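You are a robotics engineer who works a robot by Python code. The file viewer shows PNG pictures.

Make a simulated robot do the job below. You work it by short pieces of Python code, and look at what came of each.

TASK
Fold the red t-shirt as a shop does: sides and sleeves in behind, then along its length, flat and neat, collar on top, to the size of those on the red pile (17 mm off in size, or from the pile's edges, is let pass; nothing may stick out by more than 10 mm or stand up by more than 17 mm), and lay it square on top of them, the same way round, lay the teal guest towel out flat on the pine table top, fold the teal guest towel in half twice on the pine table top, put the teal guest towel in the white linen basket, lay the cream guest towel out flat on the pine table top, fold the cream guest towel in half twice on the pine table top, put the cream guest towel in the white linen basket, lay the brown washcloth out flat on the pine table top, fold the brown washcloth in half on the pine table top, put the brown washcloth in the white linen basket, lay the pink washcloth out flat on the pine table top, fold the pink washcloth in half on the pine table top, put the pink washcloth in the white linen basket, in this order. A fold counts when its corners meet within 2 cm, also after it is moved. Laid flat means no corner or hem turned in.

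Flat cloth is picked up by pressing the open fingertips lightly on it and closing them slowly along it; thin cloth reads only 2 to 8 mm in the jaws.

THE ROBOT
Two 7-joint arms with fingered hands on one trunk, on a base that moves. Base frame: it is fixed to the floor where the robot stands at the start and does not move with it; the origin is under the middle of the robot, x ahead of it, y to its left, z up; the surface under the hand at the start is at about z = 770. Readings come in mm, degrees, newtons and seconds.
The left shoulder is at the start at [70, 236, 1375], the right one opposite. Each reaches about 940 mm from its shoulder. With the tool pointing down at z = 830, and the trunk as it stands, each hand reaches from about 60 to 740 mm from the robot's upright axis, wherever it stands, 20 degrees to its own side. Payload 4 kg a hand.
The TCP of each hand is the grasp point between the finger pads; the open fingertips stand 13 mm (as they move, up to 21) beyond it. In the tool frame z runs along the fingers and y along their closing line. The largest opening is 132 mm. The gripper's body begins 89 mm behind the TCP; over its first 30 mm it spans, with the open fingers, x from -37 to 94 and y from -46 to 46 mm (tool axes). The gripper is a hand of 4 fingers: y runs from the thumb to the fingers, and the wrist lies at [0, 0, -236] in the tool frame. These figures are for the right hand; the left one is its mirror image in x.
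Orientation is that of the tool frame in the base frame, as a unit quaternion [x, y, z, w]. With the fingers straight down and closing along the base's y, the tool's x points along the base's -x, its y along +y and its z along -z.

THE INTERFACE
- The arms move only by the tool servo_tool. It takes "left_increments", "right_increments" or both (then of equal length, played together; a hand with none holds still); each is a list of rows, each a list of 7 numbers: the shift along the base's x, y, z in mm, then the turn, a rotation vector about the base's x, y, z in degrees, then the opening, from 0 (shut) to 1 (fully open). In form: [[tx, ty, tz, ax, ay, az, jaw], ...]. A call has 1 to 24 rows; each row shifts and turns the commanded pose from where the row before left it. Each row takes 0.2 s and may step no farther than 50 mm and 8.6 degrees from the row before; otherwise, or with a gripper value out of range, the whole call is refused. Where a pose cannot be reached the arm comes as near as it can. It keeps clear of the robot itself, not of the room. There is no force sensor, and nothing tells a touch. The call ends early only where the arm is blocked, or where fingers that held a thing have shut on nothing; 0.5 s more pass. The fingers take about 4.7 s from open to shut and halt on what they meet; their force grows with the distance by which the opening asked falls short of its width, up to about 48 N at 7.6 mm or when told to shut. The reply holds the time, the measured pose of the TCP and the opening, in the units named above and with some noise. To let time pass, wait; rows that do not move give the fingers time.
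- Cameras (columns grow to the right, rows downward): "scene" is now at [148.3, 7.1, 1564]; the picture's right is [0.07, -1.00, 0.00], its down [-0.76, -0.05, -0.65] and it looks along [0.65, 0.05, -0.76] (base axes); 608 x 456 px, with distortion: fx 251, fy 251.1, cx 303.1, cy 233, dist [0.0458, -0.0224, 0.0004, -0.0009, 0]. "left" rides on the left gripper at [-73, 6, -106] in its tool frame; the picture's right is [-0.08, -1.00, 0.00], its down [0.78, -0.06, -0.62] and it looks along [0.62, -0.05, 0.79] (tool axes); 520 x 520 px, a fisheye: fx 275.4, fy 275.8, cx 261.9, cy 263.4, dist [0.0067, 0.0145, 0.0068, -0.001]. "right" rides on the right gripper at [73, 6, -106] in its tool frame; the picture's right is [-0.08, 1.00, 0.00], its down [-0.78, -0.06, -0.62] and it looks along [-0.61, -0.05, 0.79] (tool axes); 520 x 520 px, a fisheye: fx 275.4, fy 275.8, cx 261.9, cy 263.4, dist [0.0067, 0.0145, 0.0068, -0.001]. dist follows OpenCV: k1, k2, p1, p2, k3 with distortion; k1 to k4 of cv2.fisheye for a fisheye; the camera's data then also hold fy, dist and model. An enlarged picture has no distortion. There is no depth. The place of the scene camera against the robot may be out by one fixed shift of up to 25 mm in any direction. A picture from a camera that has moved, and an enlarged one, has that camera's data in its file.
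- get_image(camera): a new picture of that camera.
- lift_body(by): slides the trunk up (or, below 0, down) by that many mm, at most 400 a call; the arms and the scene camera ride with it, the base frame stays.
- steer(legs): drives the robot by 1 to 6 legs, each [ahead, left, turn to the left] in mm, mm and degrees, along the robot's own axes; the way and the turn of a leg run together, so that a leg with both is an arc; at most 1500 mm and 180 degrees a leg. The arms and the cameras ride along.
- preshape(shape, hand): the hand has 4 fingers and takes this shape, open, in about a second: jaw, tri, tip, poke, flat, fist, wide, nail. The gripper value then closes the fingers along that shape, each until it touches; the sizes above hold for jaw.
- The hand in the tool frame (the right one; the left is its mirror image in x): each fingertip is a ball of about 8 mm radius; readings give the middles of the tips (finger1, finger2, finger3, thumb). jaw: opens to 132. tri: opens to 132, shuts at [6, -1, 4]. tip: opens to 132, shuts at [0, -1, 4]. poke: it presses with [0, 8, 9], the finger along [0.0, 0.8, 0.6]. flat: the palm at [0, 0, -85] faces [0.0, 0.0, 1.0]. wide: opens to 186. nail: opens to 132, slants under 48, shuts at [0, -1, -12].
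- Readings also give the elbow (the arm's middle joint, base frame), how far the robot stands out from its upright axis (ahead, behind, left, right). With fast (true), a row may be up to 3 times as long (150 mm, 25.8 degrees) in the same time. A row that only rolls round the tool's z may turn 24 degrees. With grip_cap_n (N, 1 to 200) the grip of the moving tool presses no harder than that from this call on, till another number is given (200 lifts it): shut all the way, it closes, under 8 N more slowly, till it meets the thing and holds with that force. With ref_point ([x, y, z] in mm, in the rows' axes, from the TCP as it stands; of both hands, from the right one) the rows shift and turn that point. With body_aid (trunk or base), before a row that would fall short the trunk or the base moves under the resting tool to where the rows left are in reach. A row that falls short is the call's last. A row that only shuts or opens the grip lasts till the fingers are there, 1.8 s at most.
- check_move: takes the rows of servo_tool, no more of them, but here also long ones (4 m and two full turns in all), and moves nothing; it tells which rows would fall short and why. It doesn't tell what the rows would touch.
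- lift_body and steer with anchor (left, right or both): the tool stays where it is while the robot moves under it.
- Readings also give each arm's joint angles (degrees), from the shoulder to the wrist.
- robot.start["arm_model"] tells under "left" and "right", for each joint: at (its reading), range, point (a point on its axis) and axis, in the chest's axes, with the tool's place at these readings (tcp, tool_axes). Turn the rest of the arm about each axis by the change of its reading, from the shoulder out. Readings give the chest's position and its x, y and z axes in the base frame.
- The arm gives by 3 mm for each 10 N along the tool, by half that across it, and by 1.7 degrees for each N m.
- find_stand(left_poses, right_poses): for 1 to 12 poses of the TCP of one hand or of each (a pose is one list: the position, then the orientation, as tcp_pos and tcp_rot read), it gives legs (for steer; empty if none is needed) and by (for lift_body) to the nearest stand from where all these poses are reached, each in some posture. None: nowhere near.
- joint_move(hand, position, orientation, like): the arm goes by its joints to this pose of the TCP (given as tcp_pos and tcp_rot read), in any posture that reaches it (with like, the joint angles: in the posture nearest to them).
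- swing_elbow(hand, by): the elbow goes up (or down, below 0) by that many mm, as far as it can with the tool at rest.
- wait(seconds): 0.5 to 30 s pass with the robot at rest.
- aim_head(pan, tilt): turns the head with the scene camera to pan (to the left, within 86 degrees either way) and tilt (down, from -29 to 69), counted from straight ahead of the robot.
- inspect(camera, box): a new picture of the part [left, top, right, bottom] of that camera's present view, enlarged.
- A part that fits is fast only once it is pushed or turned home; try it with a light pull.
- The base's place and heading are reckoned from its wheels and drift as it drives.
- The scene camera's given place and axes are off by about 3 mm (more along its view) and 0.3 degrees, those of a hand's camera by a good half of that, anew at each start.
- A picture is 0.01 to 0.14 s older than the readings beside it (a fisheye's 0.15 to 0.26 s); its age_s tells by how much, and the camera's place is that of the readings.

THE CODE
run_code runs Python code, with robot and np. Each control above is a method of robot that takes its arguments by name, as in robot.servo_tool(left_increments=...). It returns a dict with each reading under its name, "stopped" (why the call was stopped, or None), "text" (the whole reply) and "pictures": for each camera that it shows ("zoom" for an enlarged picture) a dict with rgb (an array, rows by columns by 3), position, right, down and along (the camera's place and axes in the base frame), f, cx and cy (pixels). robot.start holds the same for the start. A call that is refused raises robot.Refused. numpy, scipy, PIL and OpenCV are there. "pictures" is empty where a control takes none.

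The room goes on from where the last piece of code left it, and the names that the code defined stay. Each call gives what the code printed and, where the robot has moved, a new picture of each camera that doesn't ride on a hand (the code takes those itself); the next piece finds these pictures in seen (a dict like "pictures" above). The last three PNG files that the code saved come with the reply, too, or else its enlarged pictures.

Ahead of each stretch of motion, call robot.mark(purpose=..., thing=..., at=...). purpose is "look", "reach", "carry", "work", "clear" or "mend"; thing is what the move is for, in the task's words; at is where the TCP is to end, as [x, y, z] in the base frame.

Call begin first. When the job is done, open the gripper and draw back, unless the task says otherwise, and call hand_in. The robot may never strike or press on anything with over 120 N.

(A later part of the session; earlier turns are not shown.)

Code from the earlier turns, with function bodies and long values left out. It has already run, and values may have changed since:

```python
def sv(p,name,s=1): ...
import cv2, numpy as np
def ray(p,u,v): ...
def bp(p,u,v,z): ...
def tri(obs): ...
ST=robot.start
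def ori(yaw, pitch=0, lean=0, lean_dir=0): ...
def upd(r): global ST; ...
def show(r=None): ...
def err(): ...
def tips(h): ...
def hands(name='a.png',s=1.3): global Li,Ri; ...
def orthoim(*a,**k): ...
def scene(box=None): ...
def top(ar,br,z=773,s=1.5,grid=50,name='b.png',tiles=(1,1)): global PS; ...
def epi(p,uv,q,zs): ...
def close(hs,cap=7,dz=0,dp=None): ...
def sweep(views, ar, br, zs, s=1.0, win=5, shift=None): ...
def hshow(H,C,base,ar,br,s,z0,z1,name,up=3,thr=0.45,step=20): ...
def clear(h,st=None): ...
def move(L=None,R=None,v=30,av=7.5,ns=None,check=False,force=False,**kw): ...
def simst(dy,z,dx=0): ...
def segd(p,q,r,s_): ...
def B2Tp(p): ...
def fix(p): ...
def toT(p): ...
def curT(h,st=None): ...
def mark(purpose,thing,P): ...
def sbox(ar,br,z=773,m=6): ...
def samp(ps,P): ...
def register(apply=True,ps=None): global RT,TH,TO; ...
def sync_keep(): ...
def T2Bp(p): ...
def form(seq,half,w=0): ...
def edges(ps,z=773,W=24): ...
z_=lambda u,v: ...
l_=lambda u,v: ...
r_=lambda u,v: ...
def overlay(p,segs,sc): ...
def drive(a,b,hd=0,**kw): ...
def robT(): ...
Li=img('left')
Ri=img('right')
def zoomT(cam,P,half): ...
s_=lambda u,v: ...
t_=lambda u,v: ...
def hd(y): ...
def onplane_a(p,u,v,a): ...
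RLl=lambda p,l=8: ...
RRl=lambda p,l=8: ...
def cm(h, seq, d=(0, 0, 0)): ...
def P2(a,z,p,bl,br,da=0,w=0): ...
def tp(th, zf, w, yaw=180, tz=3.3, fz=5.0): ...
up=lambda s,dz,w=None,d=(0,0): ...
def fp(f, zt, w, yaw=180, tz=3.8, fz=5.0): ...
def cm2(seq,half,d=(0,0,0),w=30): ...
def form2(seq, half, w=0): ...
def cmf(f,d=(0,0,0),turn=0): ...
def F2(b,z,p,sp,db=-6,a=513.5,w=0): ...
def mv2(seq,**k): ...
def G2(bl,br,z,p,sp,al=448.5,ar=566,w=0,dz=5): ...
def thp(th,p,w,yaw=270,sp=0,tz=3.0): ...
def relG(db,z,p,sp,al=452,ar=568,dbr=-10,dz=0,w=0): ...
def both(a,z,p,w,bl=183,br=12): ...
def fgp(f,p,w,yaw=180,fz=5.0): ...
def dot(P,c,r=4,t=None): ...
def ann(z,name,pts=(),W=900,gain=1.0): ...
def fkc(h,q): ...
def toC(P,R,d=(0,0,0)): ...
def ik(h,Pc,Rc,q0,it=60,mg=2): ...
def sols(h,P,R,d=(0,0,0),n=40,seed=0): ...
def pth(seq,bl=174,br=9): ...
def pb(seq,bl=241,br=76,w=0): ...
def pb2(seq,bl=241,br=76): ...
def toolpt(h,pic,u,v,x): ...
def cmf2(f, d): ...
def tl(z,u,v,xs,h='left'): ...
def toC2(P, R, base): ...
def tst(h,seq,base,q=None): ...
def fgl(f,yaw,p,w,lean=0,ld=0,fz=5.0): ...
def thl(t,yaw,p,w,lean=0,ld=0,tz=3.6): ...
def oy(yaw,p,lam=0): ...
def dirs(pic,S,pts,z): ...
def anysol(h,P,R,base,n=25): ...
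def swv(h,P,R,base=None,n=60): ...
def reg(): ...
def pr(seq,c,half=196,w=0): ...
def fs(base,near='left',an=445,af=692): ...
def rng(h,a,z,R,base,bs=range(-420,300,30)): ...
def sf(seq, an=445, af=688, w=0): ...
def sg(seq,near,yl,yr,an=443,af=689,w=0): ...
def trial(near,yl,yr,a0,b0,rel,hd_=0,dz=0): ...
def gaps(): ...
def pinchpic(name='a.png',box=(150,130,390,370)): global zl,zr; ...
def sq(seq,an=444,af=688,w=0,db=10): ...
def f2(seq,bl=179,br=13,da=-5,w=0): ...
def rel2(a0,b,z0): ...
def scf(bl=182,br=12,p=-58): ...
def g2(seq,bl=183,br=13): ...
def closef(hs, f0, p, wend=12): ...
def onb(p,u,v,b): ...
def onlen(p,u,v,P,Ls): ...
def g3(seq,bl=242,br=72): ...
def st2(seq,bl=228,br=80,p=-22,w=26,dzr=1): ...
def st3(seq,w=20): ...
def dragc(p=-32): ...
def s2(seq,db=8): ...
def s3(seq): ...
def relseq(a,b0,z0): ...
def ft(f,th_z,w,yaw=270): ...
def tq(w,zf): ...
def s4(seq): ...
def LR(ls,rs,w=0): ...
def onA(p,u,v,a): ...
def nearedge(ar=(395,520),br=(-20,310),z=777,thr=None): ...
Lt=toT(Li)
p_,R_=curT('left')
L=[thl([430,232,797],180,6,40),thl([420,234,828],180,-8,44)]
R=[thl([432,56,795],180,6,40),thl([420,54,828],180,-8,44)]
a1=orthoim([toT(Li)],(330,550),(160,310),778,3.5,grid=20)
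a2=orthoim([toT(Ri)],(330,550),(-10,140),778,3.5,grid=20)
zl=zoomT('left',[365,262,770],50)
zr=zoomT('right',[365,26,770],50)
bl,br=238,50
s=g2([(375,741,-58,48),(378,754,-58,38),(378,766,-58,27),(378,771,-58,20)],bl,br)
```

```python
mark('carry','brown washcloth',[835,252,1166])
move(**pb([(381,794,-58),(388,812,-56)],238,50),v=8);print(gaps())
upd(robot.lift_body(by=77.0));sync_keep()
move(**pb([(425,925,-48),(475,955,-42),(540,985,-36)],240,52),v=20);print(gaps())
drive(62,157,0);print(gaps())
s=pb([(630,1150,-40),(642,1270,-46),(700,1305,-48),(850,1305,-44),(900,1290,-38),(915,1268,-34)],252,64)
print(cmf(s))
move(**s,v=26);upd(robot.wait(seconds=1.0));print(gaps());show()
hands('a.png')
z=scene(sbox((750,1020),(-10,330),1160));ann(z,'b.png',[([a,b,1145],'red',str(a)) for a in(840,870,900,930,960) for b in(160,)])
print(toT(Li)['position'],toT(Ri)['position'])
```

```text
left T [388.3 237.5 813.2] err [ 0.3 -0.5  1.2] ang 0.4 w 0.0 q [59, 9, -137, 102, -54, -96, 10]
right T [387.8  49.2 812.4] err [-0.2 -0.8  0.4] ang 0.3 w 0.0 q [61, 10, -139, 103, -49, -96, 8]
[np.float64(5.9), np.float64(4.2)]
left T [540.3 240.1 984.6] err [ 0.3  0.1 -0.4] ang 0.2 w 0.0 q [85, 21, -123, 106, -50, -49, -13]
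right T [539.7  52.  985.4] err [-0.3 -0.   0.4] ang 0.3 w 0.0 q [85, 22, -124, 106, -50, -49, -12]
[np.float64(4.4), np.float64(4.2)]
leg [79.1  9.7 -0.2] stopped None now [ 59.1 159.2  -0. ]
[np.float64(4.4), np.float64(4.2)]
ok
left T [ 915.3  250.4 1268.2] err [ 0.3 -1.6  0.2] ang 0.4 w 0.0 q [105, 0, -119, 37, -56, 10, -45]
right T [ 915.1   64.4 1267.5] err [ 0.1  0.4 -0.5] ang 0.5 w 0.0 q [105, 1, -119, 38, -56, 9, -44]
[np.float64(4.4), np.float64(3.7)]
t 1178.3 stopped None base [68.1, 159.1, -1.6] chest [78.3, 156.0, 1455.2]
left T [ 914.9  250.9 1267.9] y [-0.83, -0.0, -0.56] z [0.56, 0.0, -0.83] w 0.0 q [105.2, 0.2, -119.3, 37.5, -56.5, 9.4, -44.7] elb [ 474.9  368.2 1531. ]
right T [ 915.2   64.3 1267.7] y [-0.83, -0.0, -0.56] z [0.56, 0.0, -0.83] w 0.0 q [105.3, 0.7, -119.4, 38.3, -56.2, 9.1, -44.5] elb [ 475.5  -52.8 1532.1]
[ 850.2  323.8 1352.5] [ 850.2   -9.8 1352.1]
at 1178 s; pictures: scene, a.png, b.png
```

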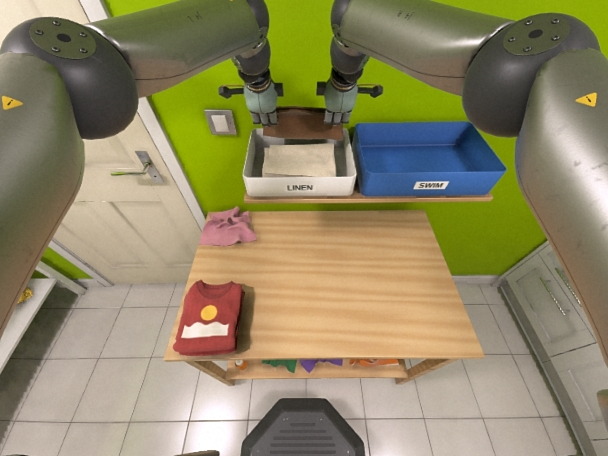

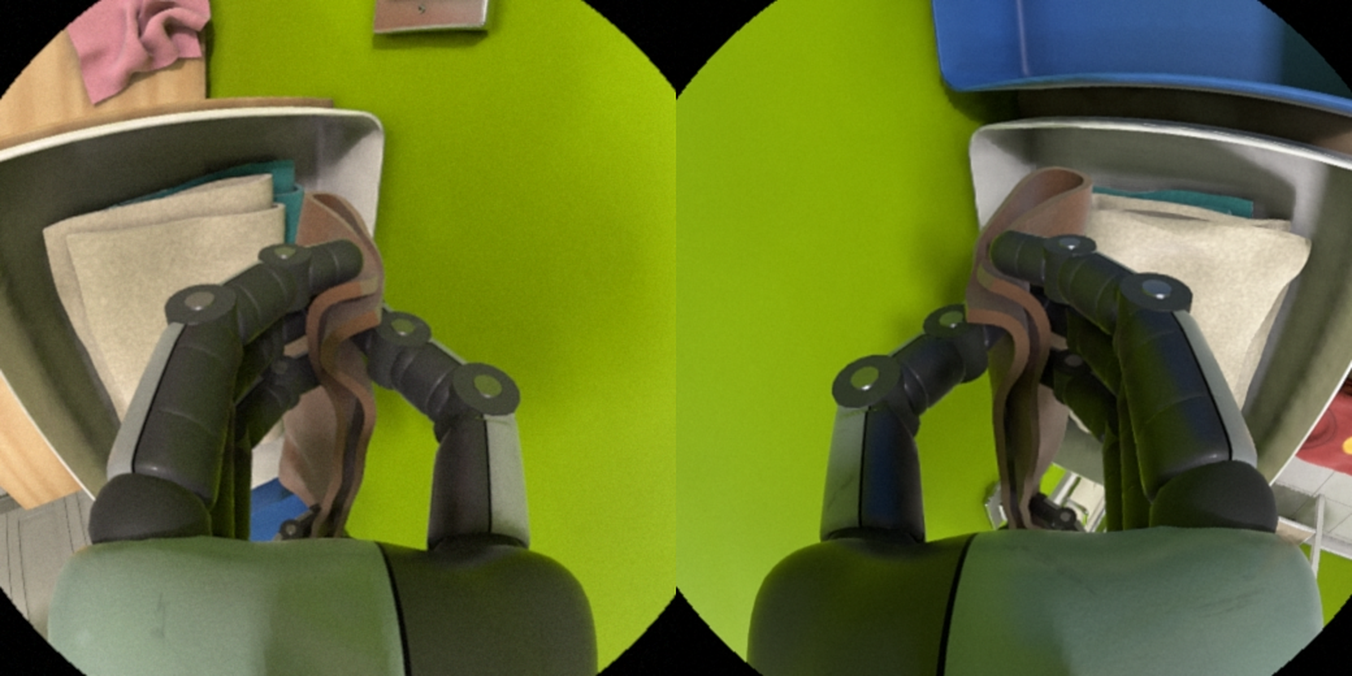

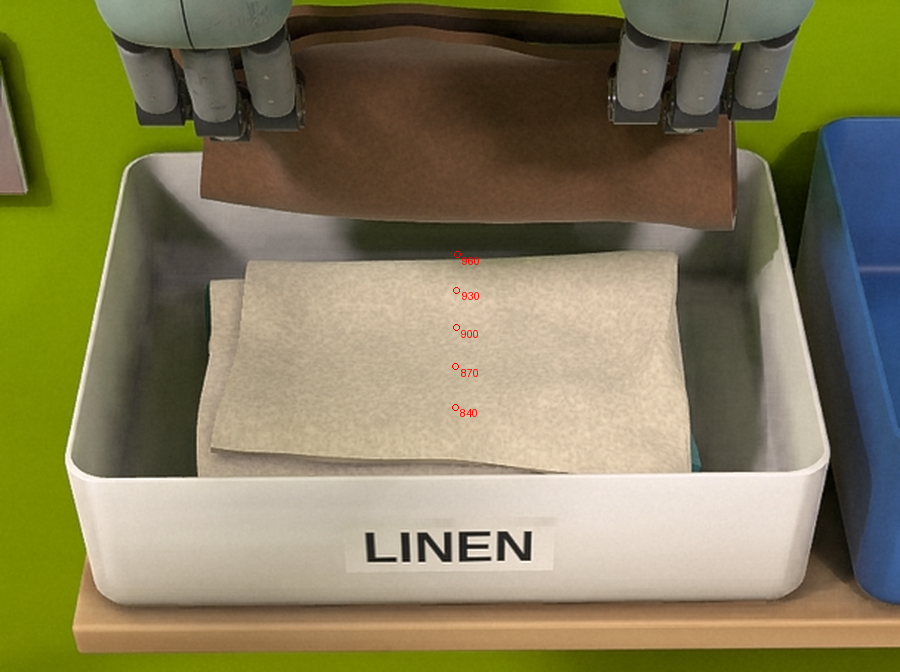

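```python
S=900/z['rgb'].shape[1]
Lt,Rt=toT(Li),toT(Ri)
print('brown fold left',tri([(z,201/S,197/S),(Lt,305/1.3,192/1.3)]))
print('brown fold right',tri([(z,733/S,229/S),(Rt,(1091-676)/1.3,180/1.3)]))
print('cream outer fold left',tri([(z,248/S,262/S),(Lt,284/1.3,204/1.3)]))
print('cream c4',tri([(z,212/S,447/S),(Lt,66/1.3,235/1.3)]))
print('cream far right',tri([(z,677/S,254/S),(Rt,(1093-676)/1.3,208/1.3)]))
print('rim front',[bp(z,u/S,v/S,1169).round(0) for u,v in((120,477),(450,475),(780,472))])
```

```text
brown fold left (array([ 942.6,  278.1, 1188. ]), array([2.3, 2.3]))
brown fold right (array([ 924.1,   31.2, 1182. ]), array([0.1, 0.1]))
cream outer fold left (array([ 949.6,  260.5, 1149.2]), array([2.4, 2.4]))
cream c4 (array([ 817.2,  266.6, 1141.6]), array([1.7, 1.7]))
cream far right (array([ 931.7,   53.9, 1163. ]), array([1.2, 1.2]))
rim front [array([ 763.,  298., 1169.]), array([ 765.,  161., 1169.]), array([ 767.,   24., 1169.])]
at 1178 s; pictures: none, as the robot has not moved
```

```python
s=pb([(905,1244,-33),(889,1237,-31),(873,1227,-28),(858,1214,-25),(846,1198,-22),(838,1182,-19),(834,1166,-17)],252,64)
print(cmf(s))
move(**s,v=9);upd(robot.wait(seconds=0.6));print(gaps(),tips('left'),tips('right'))
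hands('a.png')
z=scene(sbox((750,1020),(-10,330),1160));ann(z,'b.png')
```

```text
ok
left T [ 833.6  250.9 1166.6] err [-0.4 -1.1  0.6] ang 0.3 w 0.0 q [100, 1, -118, 42, -65, 15, -44]
right T [ 833.8   64.  1167.5] err [-0.2 -0.   1.5] ang 0.4 w 0.0 q [100, 2, -118, 43, -64, 15, -44]
[np.float64(4.3), np.float64(3.8)] [[ 834.1  274.6 1162.3]
 [ 825.6  250.5 1155.8]
 [ 830.8  227.6 1160.7]
 [ 843.6  251.  1166.2]] [[ 834.6   41.1 1163.3]
 [ 826.4   63.6 1157. ]
 [ 832.8   86.6 1162. ]
 [ 844.1   63.7 1166.9]]
at 1184 s; pictures: scene, a.png, b.png
```

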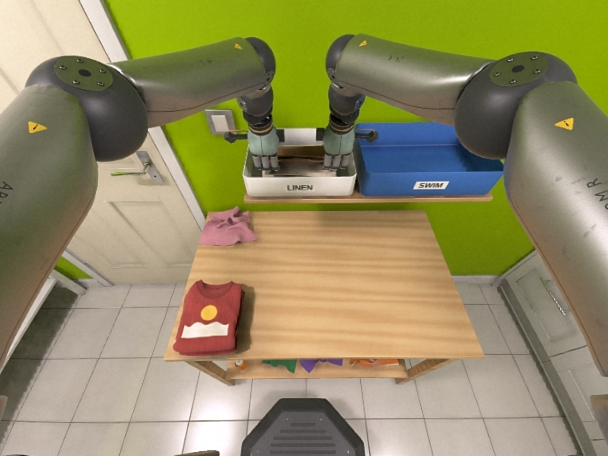

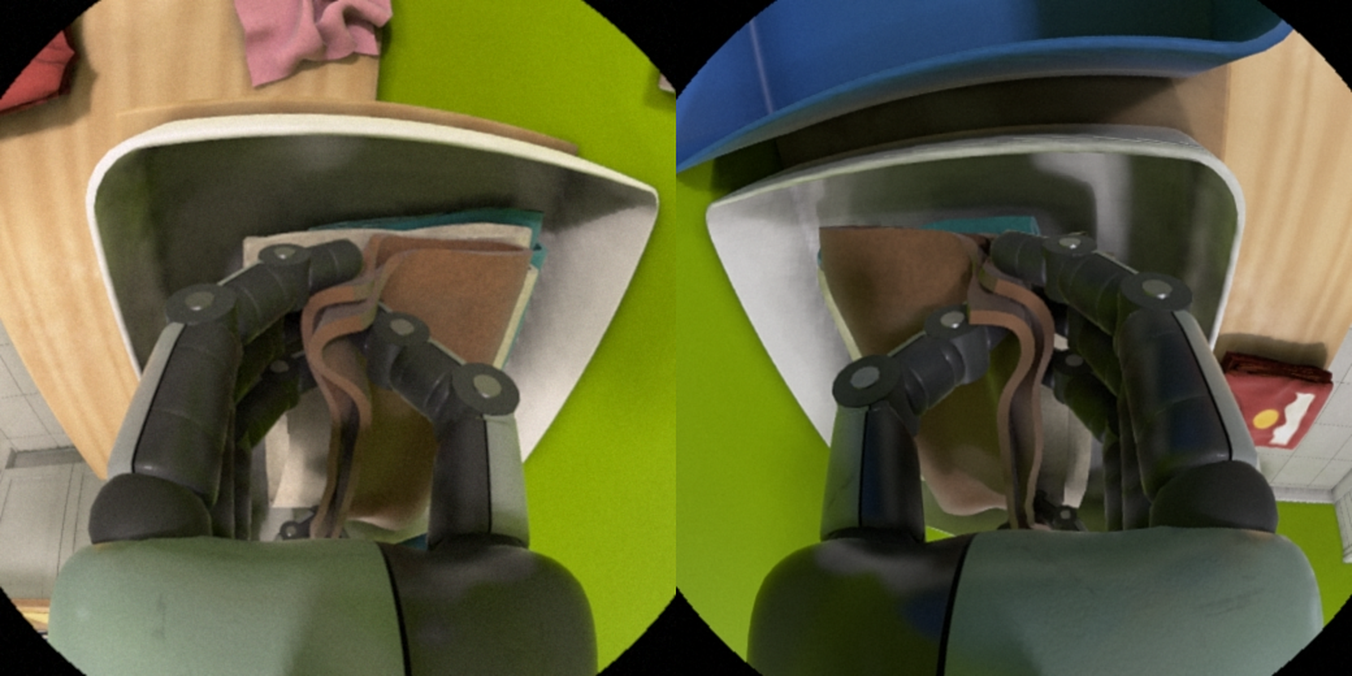

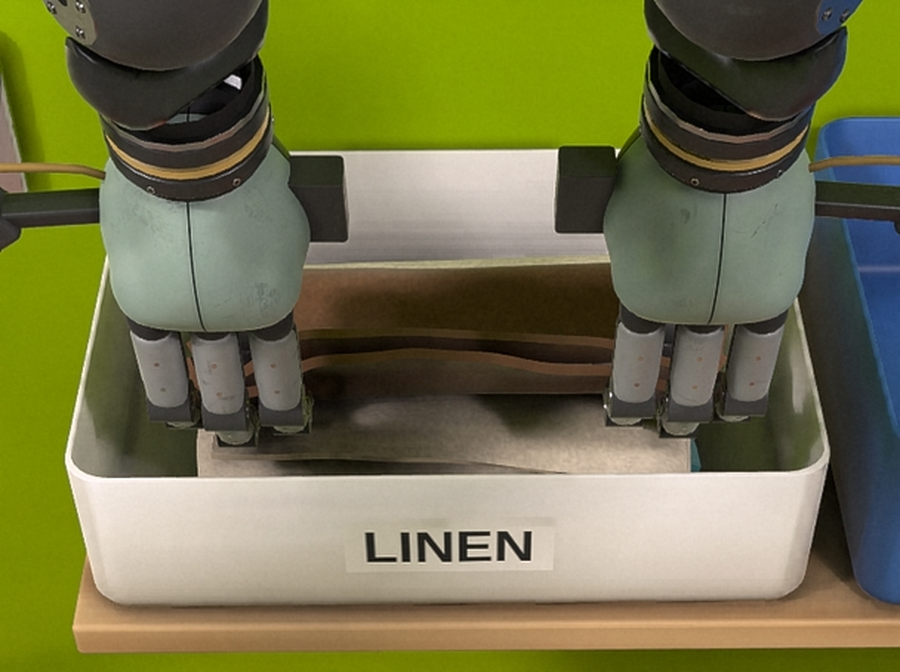

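```python
mark('clear','brown washcloth',[810,252,1226])
s=g2([(816,1156,-14,16),(803,1157,-11,32),(796,1159,-9,42)],252,64)
print(cmf(s))
move(**s,v=7);upd(robot.wait(seconds=0.6));print(tips('left'),tips('right'))
hands('c.png')
s=g2([(794,1170,-10,44),(788,1188,-15,44),(780,1212,-22,44)],252,64)
move(**s,v=8);upd(robot.wait(seconds=0.7))
hands('a.png')
z=scene(sbox((750,1020),(-10,330),1160));ann(z,'b.png')
```

```text
ok
left T [ 823.3  250.3 1169.4] err [-0.6 -1.7  0.9] ang 0.4 w 42.2 q [100, -9, -140, 28, -62, 43, -43]
right T [ 823.1   64.4 1169.1] err [-0.8  0.4  1.6] ang 0.2 w 41.8 q [98, -10, -139, 22, -65, 44, -47]
[[ 794.9  272.7 1159.8]
 [ 794.9  250.1 1160.1]
 [ 794.8  226.5 1159.5]
 [ 853.8  249.5 1171.9]] [[ 794.5   40.8 1160. ]
 [ 794.6   64.2 1159.4]
 [ 795.    87.3 1159.7]
 [ 853.5   64.3 1170.3]]
left T [ 804.7  251.1 1229.1] err [-1.2 -0.9  1.2] ang 0.1 w 43.7 q [110, 11, -117, 66, -63, 9, -32]
right T [ 804.3   64.4 1228.2] err [-1.7  0.4  1.3] ang 0.4 w 43.3 q [107, 12, -110, 64, -68, 4, -36]
at 1191 s; pictures: scene, c.png, a.png, b.png
```

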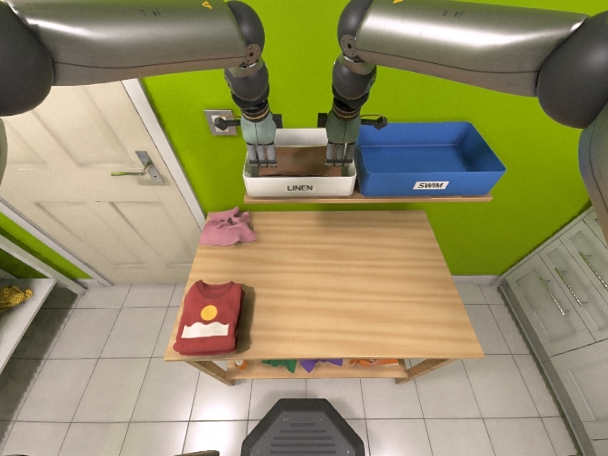

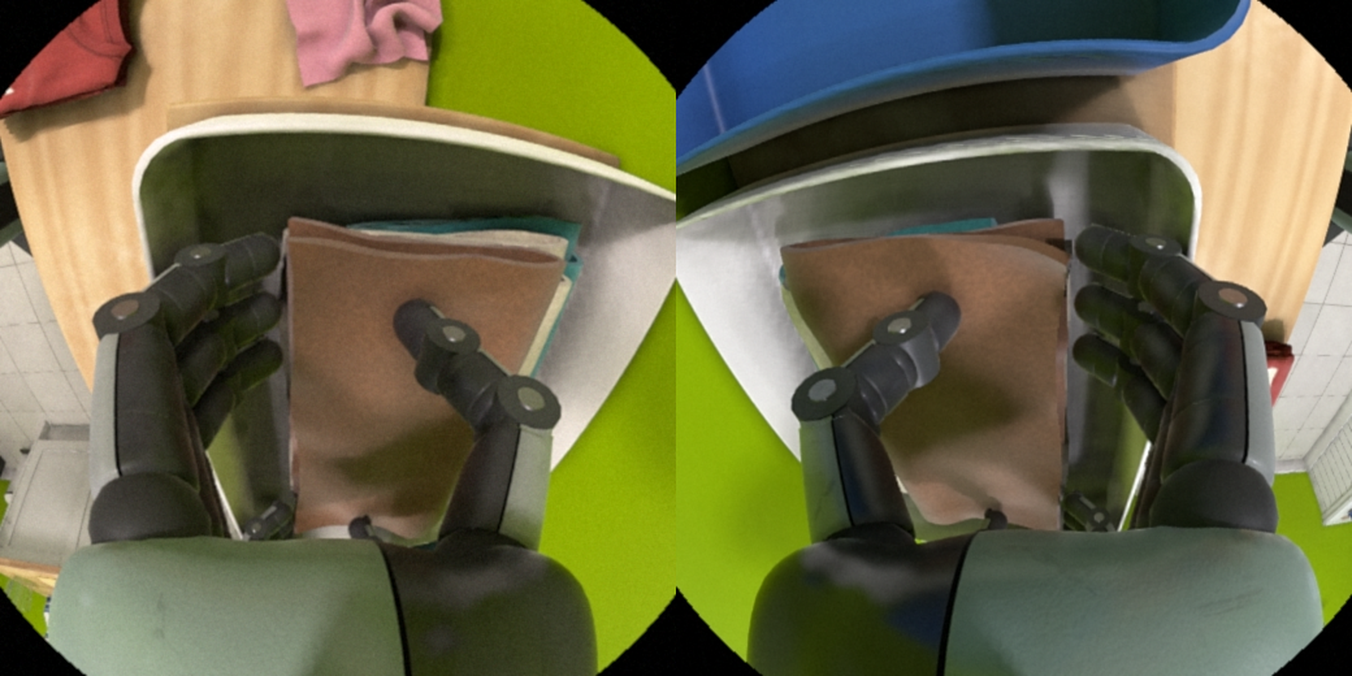

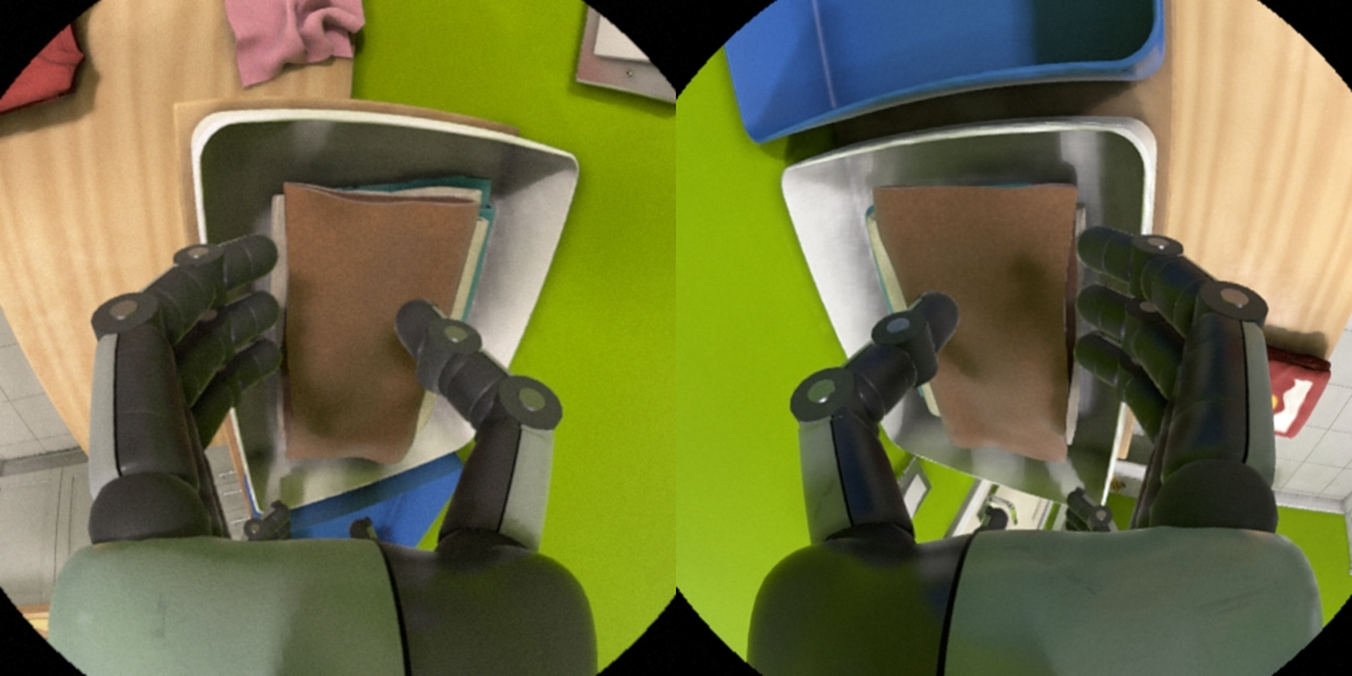

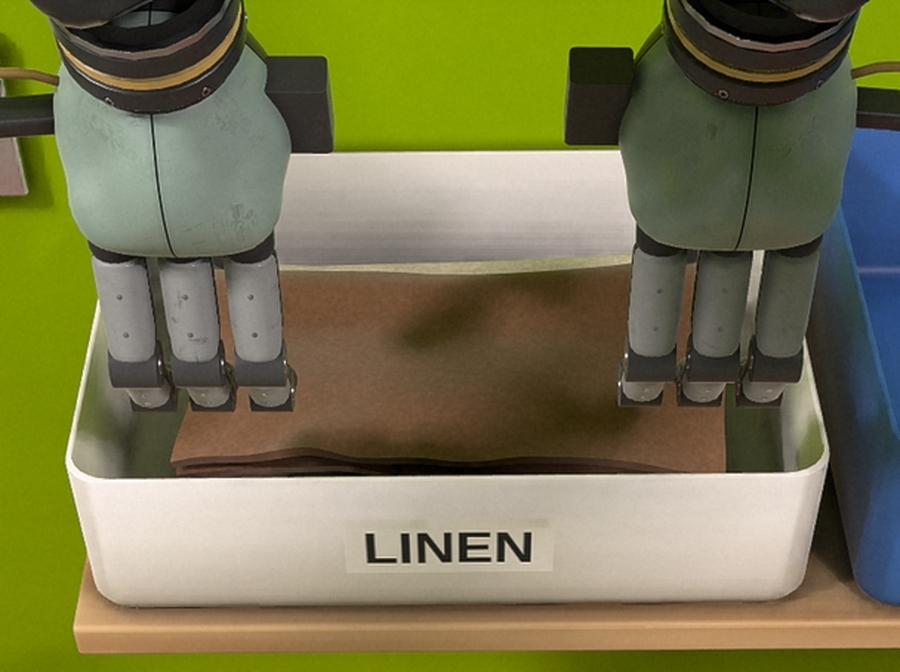

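```python
zl=zoomT('left',[812,275,1140],32);zr=zoomT('right',[812,38,1140],32);zr2=zoomT('right',[812,275,1140],24)
sv(np.hstack([(255*(z_['rgb']/255.)**(1/1.5)).astype(np.uint8) for z_ in(zl,zr2,zr)]),'a.png',1.1)
top((770,1020),(310,600),z=779,s=3,grid=20,name='b.png')
z=scene(sbox((780,1010),(320,595),790));ann(z,'c.png',gain=1.0)
```

```text
at 1191 s; pictures: a.png, b.png, c.png
```

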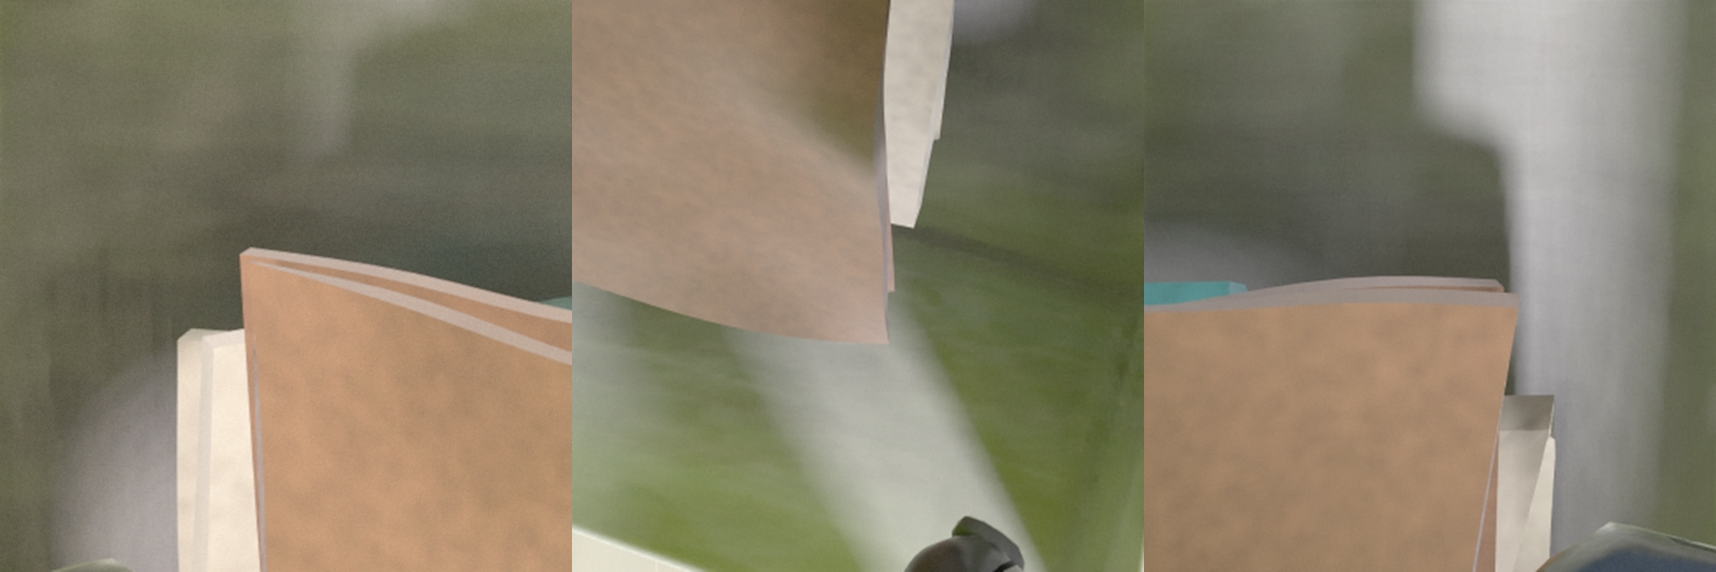

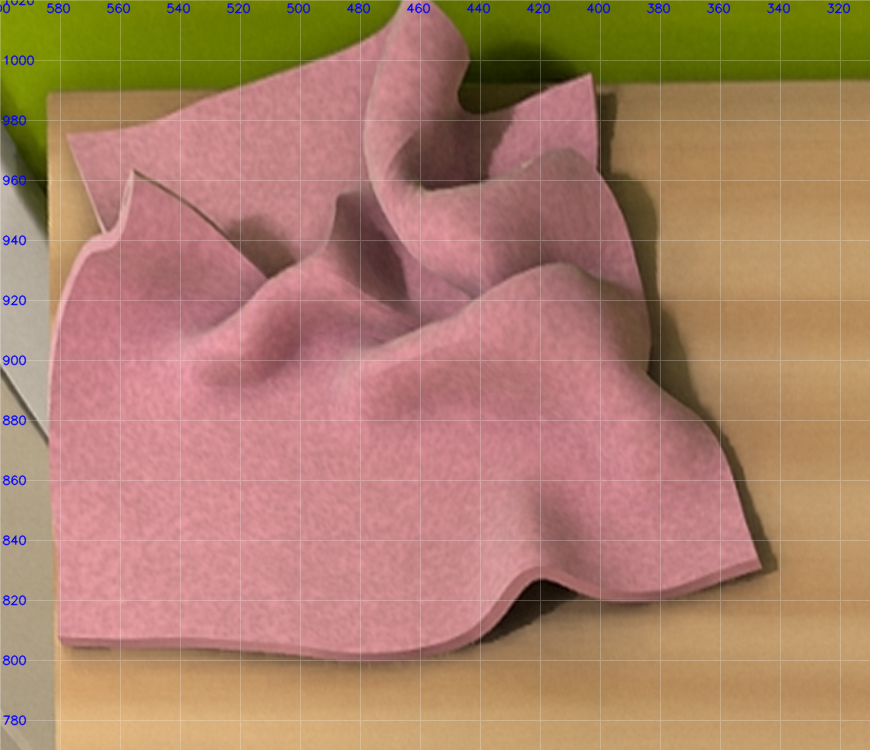

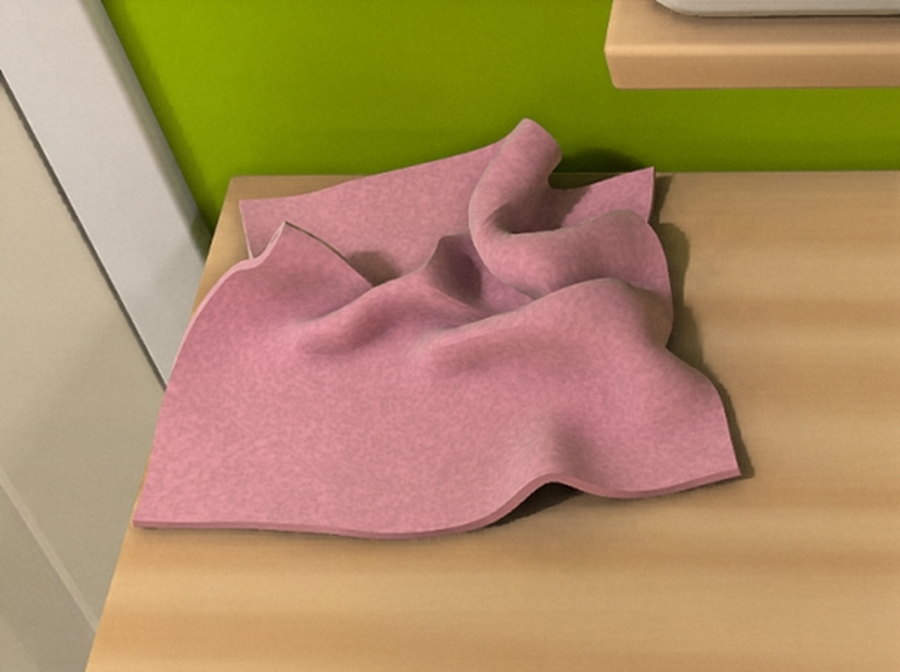

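```python
k=1.1
for nm,a_,b_ in(('cream c2',(178,340),(940,138)),('cream c3',(210,347),(914,227)),('brown bottom',(241,255),(894,290)),('brown top',(250,262),(888,343))):
    print(nm,tri([(zl,a_[0]/k,a_[1]/k),(zr2,(b_[0]-572)/k,b_[1]/k)]))
mark('reach','pink washcloth',[845,480,800])
s=dict(L=[(np.array([700,256,1205]),ori(180,-32),38),(np.array([645,275,1130]),ori(180,-34),32),(np.array([655,310,1070]),ori(180,-32),26)],
       R=[(np.array([700,55,1205]),ori(180,-32),42),(np.array([630,10,1130]),ori(180,-28),42),(np.array([590,-50,1060]),ori(180,-18),42)])
print(cmf(s))
move(**s,v=34)
upd(robot.lift_body(by=-185.0));sync_keep();show()
L=[fgp([790,440,850],-30,26),fgp([832,484,806],-30,26),fgp([833,485,783],-30,26)]
print(cmf(dict(L=L)))
```

```text
cream c2 (array([ 805.1,  266.7, 1116.9]), array([0., 0.]))
cream c3 (array([ 805. ,  270.1, 1131.6]), array([0.2, 0.2]))
brown bottom (array([ 806.6,  279.5, 1137.2]), array([0., 0.]))
brown top (array([ 805.3,  280.9, 1145.4]), array([0., 0.]))
ok
left T [ 654.4  307.6 1071.8] err [-0.6 -2.4  1.8] ang 0.4 w 26.6 q [101, 30, -126, 111, -51, -33, -15]
right T [ 590.   -49.3 1061.7] err [0.  0.7 1.7] ang 0.5 w 41.8 q [98, 43, -118, 116, -60, -22, -21]
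t 1197.6 stopped None base [68.1, 159.1, -1.6] chest [75.0, 156.0, 1270.1]
left T [654.  307.8 887.6] y [-0.85, 0.0, -0.53] z [0.53, 0.0, -0.85] w 26.6 q [101.3, 30.1, -125.9, 110.8, -50.5, -32.6, -15.3] elb [ 446.2  546.5 1314.1]
right T [589.6 -49.  877.5] y [-0.95, -0.0, -0.31] z [0.31, 0.0, -0.95] w 41.8 q [97.7, 43.1, -117.8, 115.4, -60.3, -21.6, -21.4] elb [ 409.3 -293.7 1291.9]
ok
at 1198 s; pictures: scene
```

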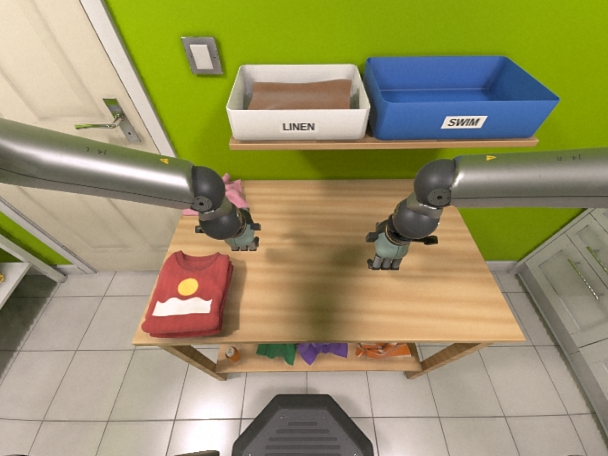

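```python
move(L=L,v=[28,20,8]);print(tips('left'))
mark('carry','pink washcloth',[530,155,792])
L=[fgp([822,462,783],-30,26),fgp([745,240,783],-22,26),fgp([680,185,783],-18,26,178),fgp([515,160,783],-12,26,175)]
R=[(np.array([588,-55,877]),ori(180,-17),42),(np.array([560,-70,870]),ori(180,-10),42),(np.array([540,-80,866]),ori(180,-6),42),(np.array([500,-85,860]),ori(180,0),40)]
print(cmf(dict(L=L,R=R)))
move(L=L,R=R,v=[9,17,17,17]);print(tips('left'))
hands('a.png')
top((420,800),(-40,340),z=777,s=2.4,grid=20,name='b.png')
```

```text
left T [849.3 485.3 798.1] err [0.6 0.3 0.3] ang 0.3 w 26.6 q [82, 28, -123, 49, -30, 2, -57]
right T [589.3 -49.1 877.1] err [-0.3 -0.1 -0.4] ang 0.0 w 41.8 q [98, 43, -118, 115, -60, -22, -22]
[[833.2 508.3 782.9]
 [833.1 485.1 783.2]
 [832.9 462.6 783.2]
 [870.1 485.3 807.5]]
ok
left T [534.5 156.5 793.2] err [ 0.1 -1.8  0.9] ang 0.1 w 25.2 q [82, 10, -111, 98, -67, -23, -8]
right T [500.1 -86.2 859.1] err [ 0.1 -1.2 -0.9] ang 0.3 w 40.3 q [97, 48, -118, 117, -68, -6, -23]
[[516.7 181.2 783.8]
 [515.5 157.3 783.5]
 [514.  135.3 782.7]
 [557.1 154.5 795.7]]
at 1208 s; pictures: scene, a.png, b.png
```

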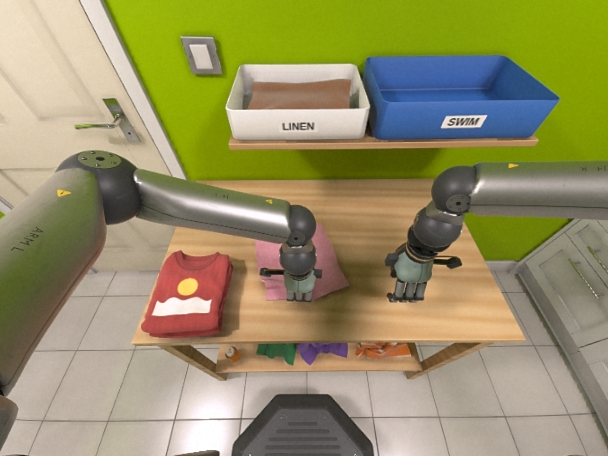

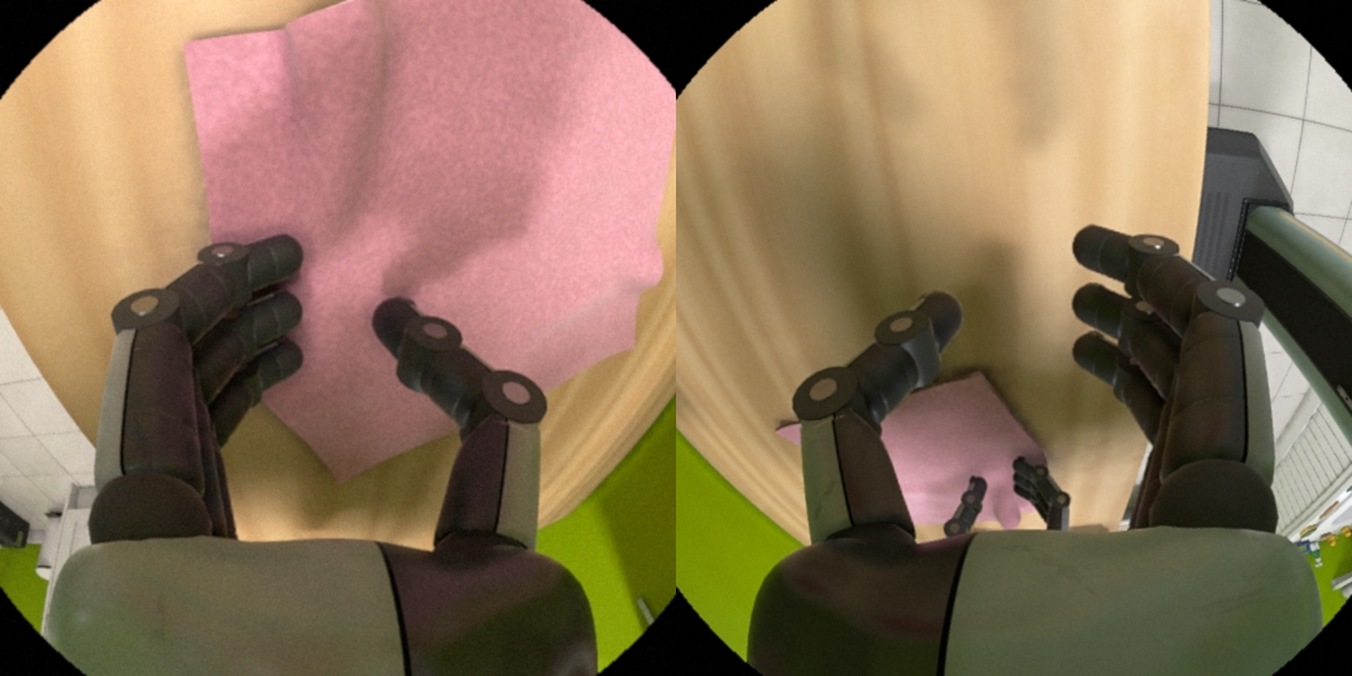

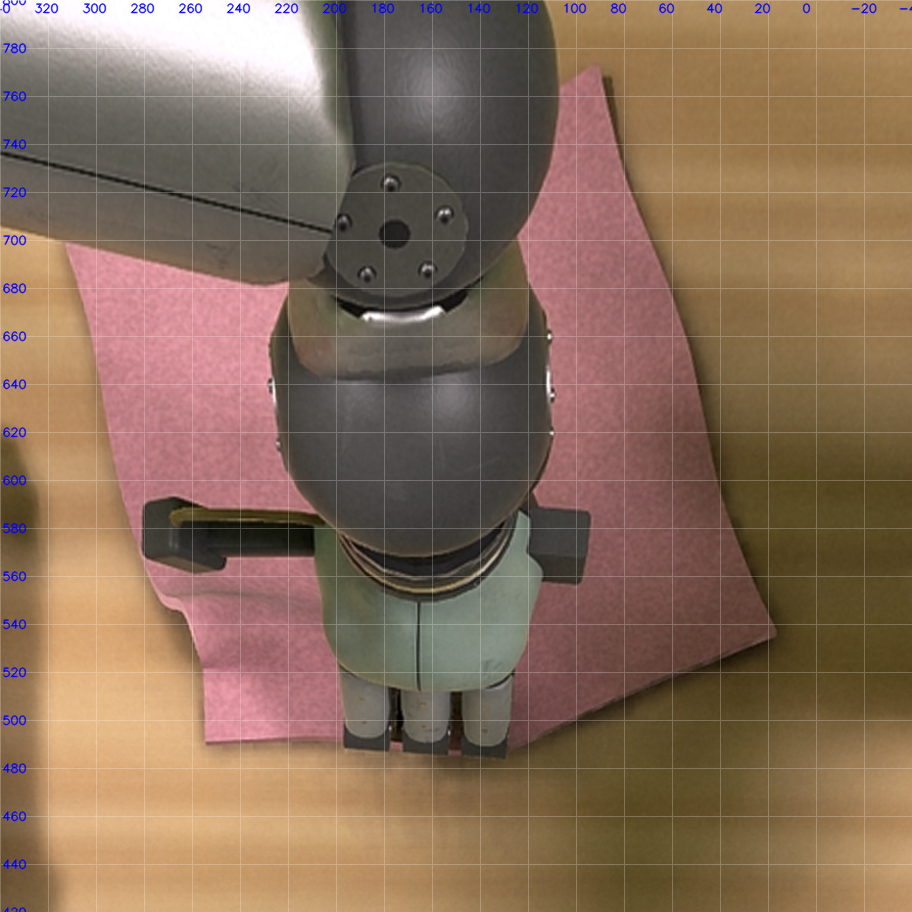

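```python
mark('reach','pink washcloth',[528,228,793])
L=[fgp([515,166,800],-13,26,176),fgp([509,224,803],-15,26,180),fgp([508,228,783],-16,26,180)]
R=[fgp([500,-50,835],-6,32,188),fgp([545,44,803],-14,26,202),fgp([546,48,780],-16,26,202)]
print(cmf(dict(L=L,R=R)))
move(L=L,R=R,v=[18,22,7]);print(tips('left'),tips('right'))
mark('work','pink washcloth',[468,240,793])
L=[fgp([500,231,783],-16,26,180),fgp([449,243,783],-16,26,180)]
R=[fgp([508,47,780],-16,26,190),fgp([452,52,780],-16,26,180)]
move(L=L,R=R,v=9);upd(robot.wait(seconds=0.5))
hands('a.png')
top((400,760),(-40,340),z=777,s=2.4,grid=20,name='b.png')
```

```text
ok
left T [526.7 226.9 793.9] err [-0.1 -1.1  0.3] ang 0.4 w 26.3 q [83, 20, -115, 109, -65, -31, -4]
right T [564.   55.  790.6] err [ 0.5 -0.   0. ] ang 0.3 w 27.4 q [86, 29, -120, 106, -51, -24, -39]
[[507.4 250.  783.2]
 [508.9 227.3 783.6]
 [508.6 204.3 783.2]
 [549.2 226.8 797.8]] [[555.4  26.4 780. ]
 [546.5  47.9 780.5]
 [538.2  69.4 779.9]
 [584.6  62.9 793.3]]
left T [469.1 241.5 793.7] err [ 1.3 -1.5  0.1] ang 0.3 w 26.6 q [82, 22, -117, 119, -68, -36, 5]
right T [471.7  51.9 790.7] err [ 0.9 -0.1  0.1] ang 0.3 w 26.6 q [83, 25, -118, 120, -66, -37, 2]
at 1214 s; pictures: scene, a.png, b.png
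```

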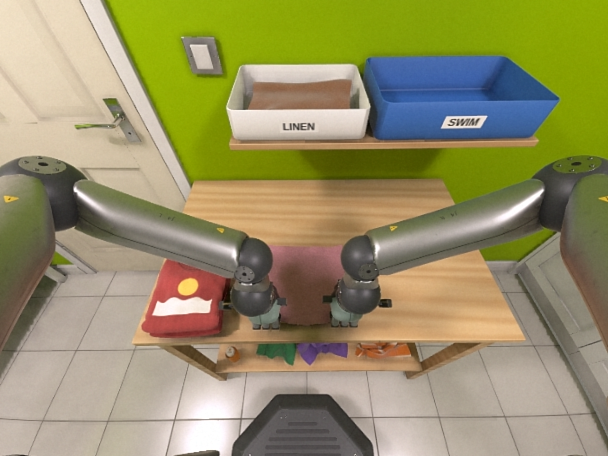

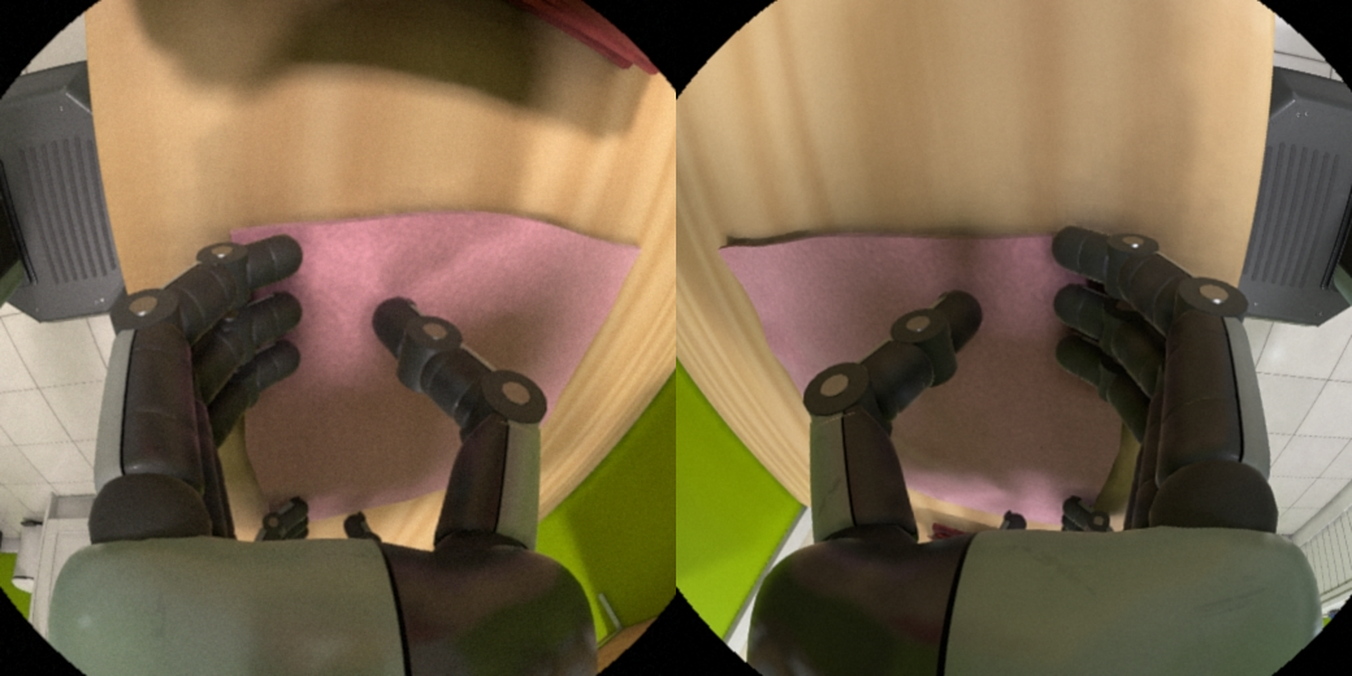

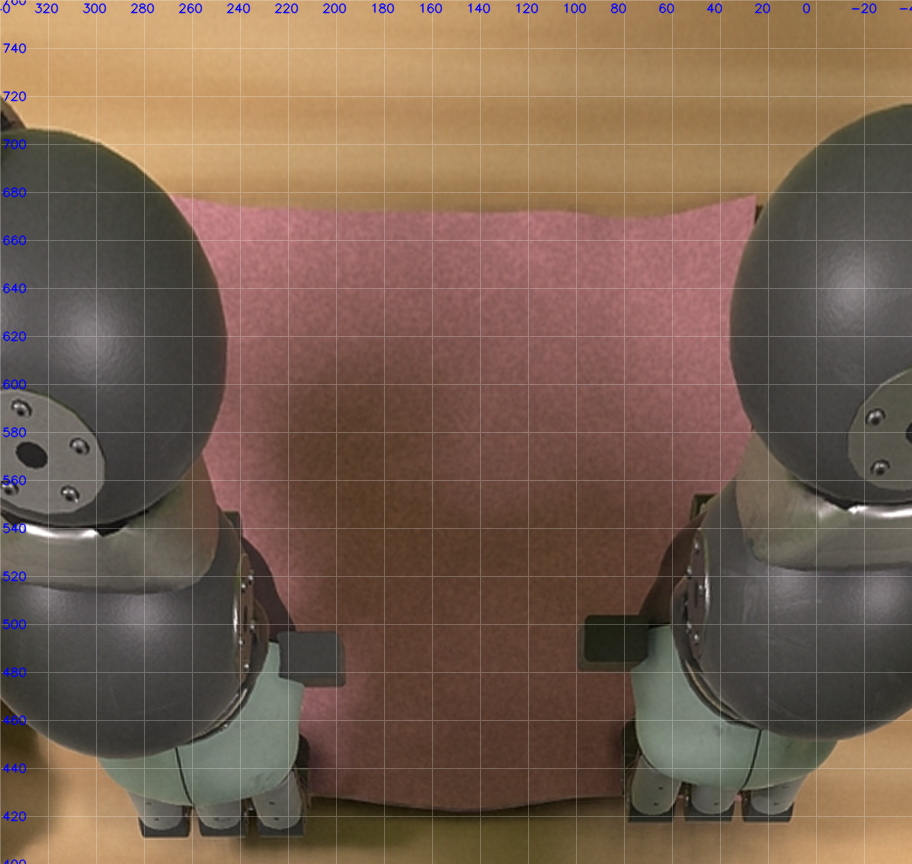

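```python
mark('reach','pink washcloth',[660,240,828])
s=g2([(450,798,-14,28),(500,835,-8,36),(600,838,0,42),(632,828,2,42)],241,53)
move(**s,v=[9,22,28,20]);upd(robot.wait(seconds=2.0))
hands('a.png')
top((380,740),(-40,320),z=777,s=2.4,grid=20,name='b.png')
o1=orthoim([toT(Li)],(580,740),(160,320),777,3.5,grid=20)
o2=orthoim([toT(Ri)],(580,740),(-40,120),777,3.5,grid=20)
sv(np.hstack([o1,o2]),'c.png')
```

```text
left T [661.8 240.1 830. ] err [ 0.6 -0.9 -2. ] ang 0.1 w 41.1 q [87, 10, -111, 65, -70, 8, -34]
right T [663.1  52.3 829.1] err [ 1.9 -0.7 -1.9] ang 0.2 w 41.4 q [88, 13, -113, 67, -69, 9, -35]
at 1220 s; pictures: scene, a.png, b.png, c.png
```

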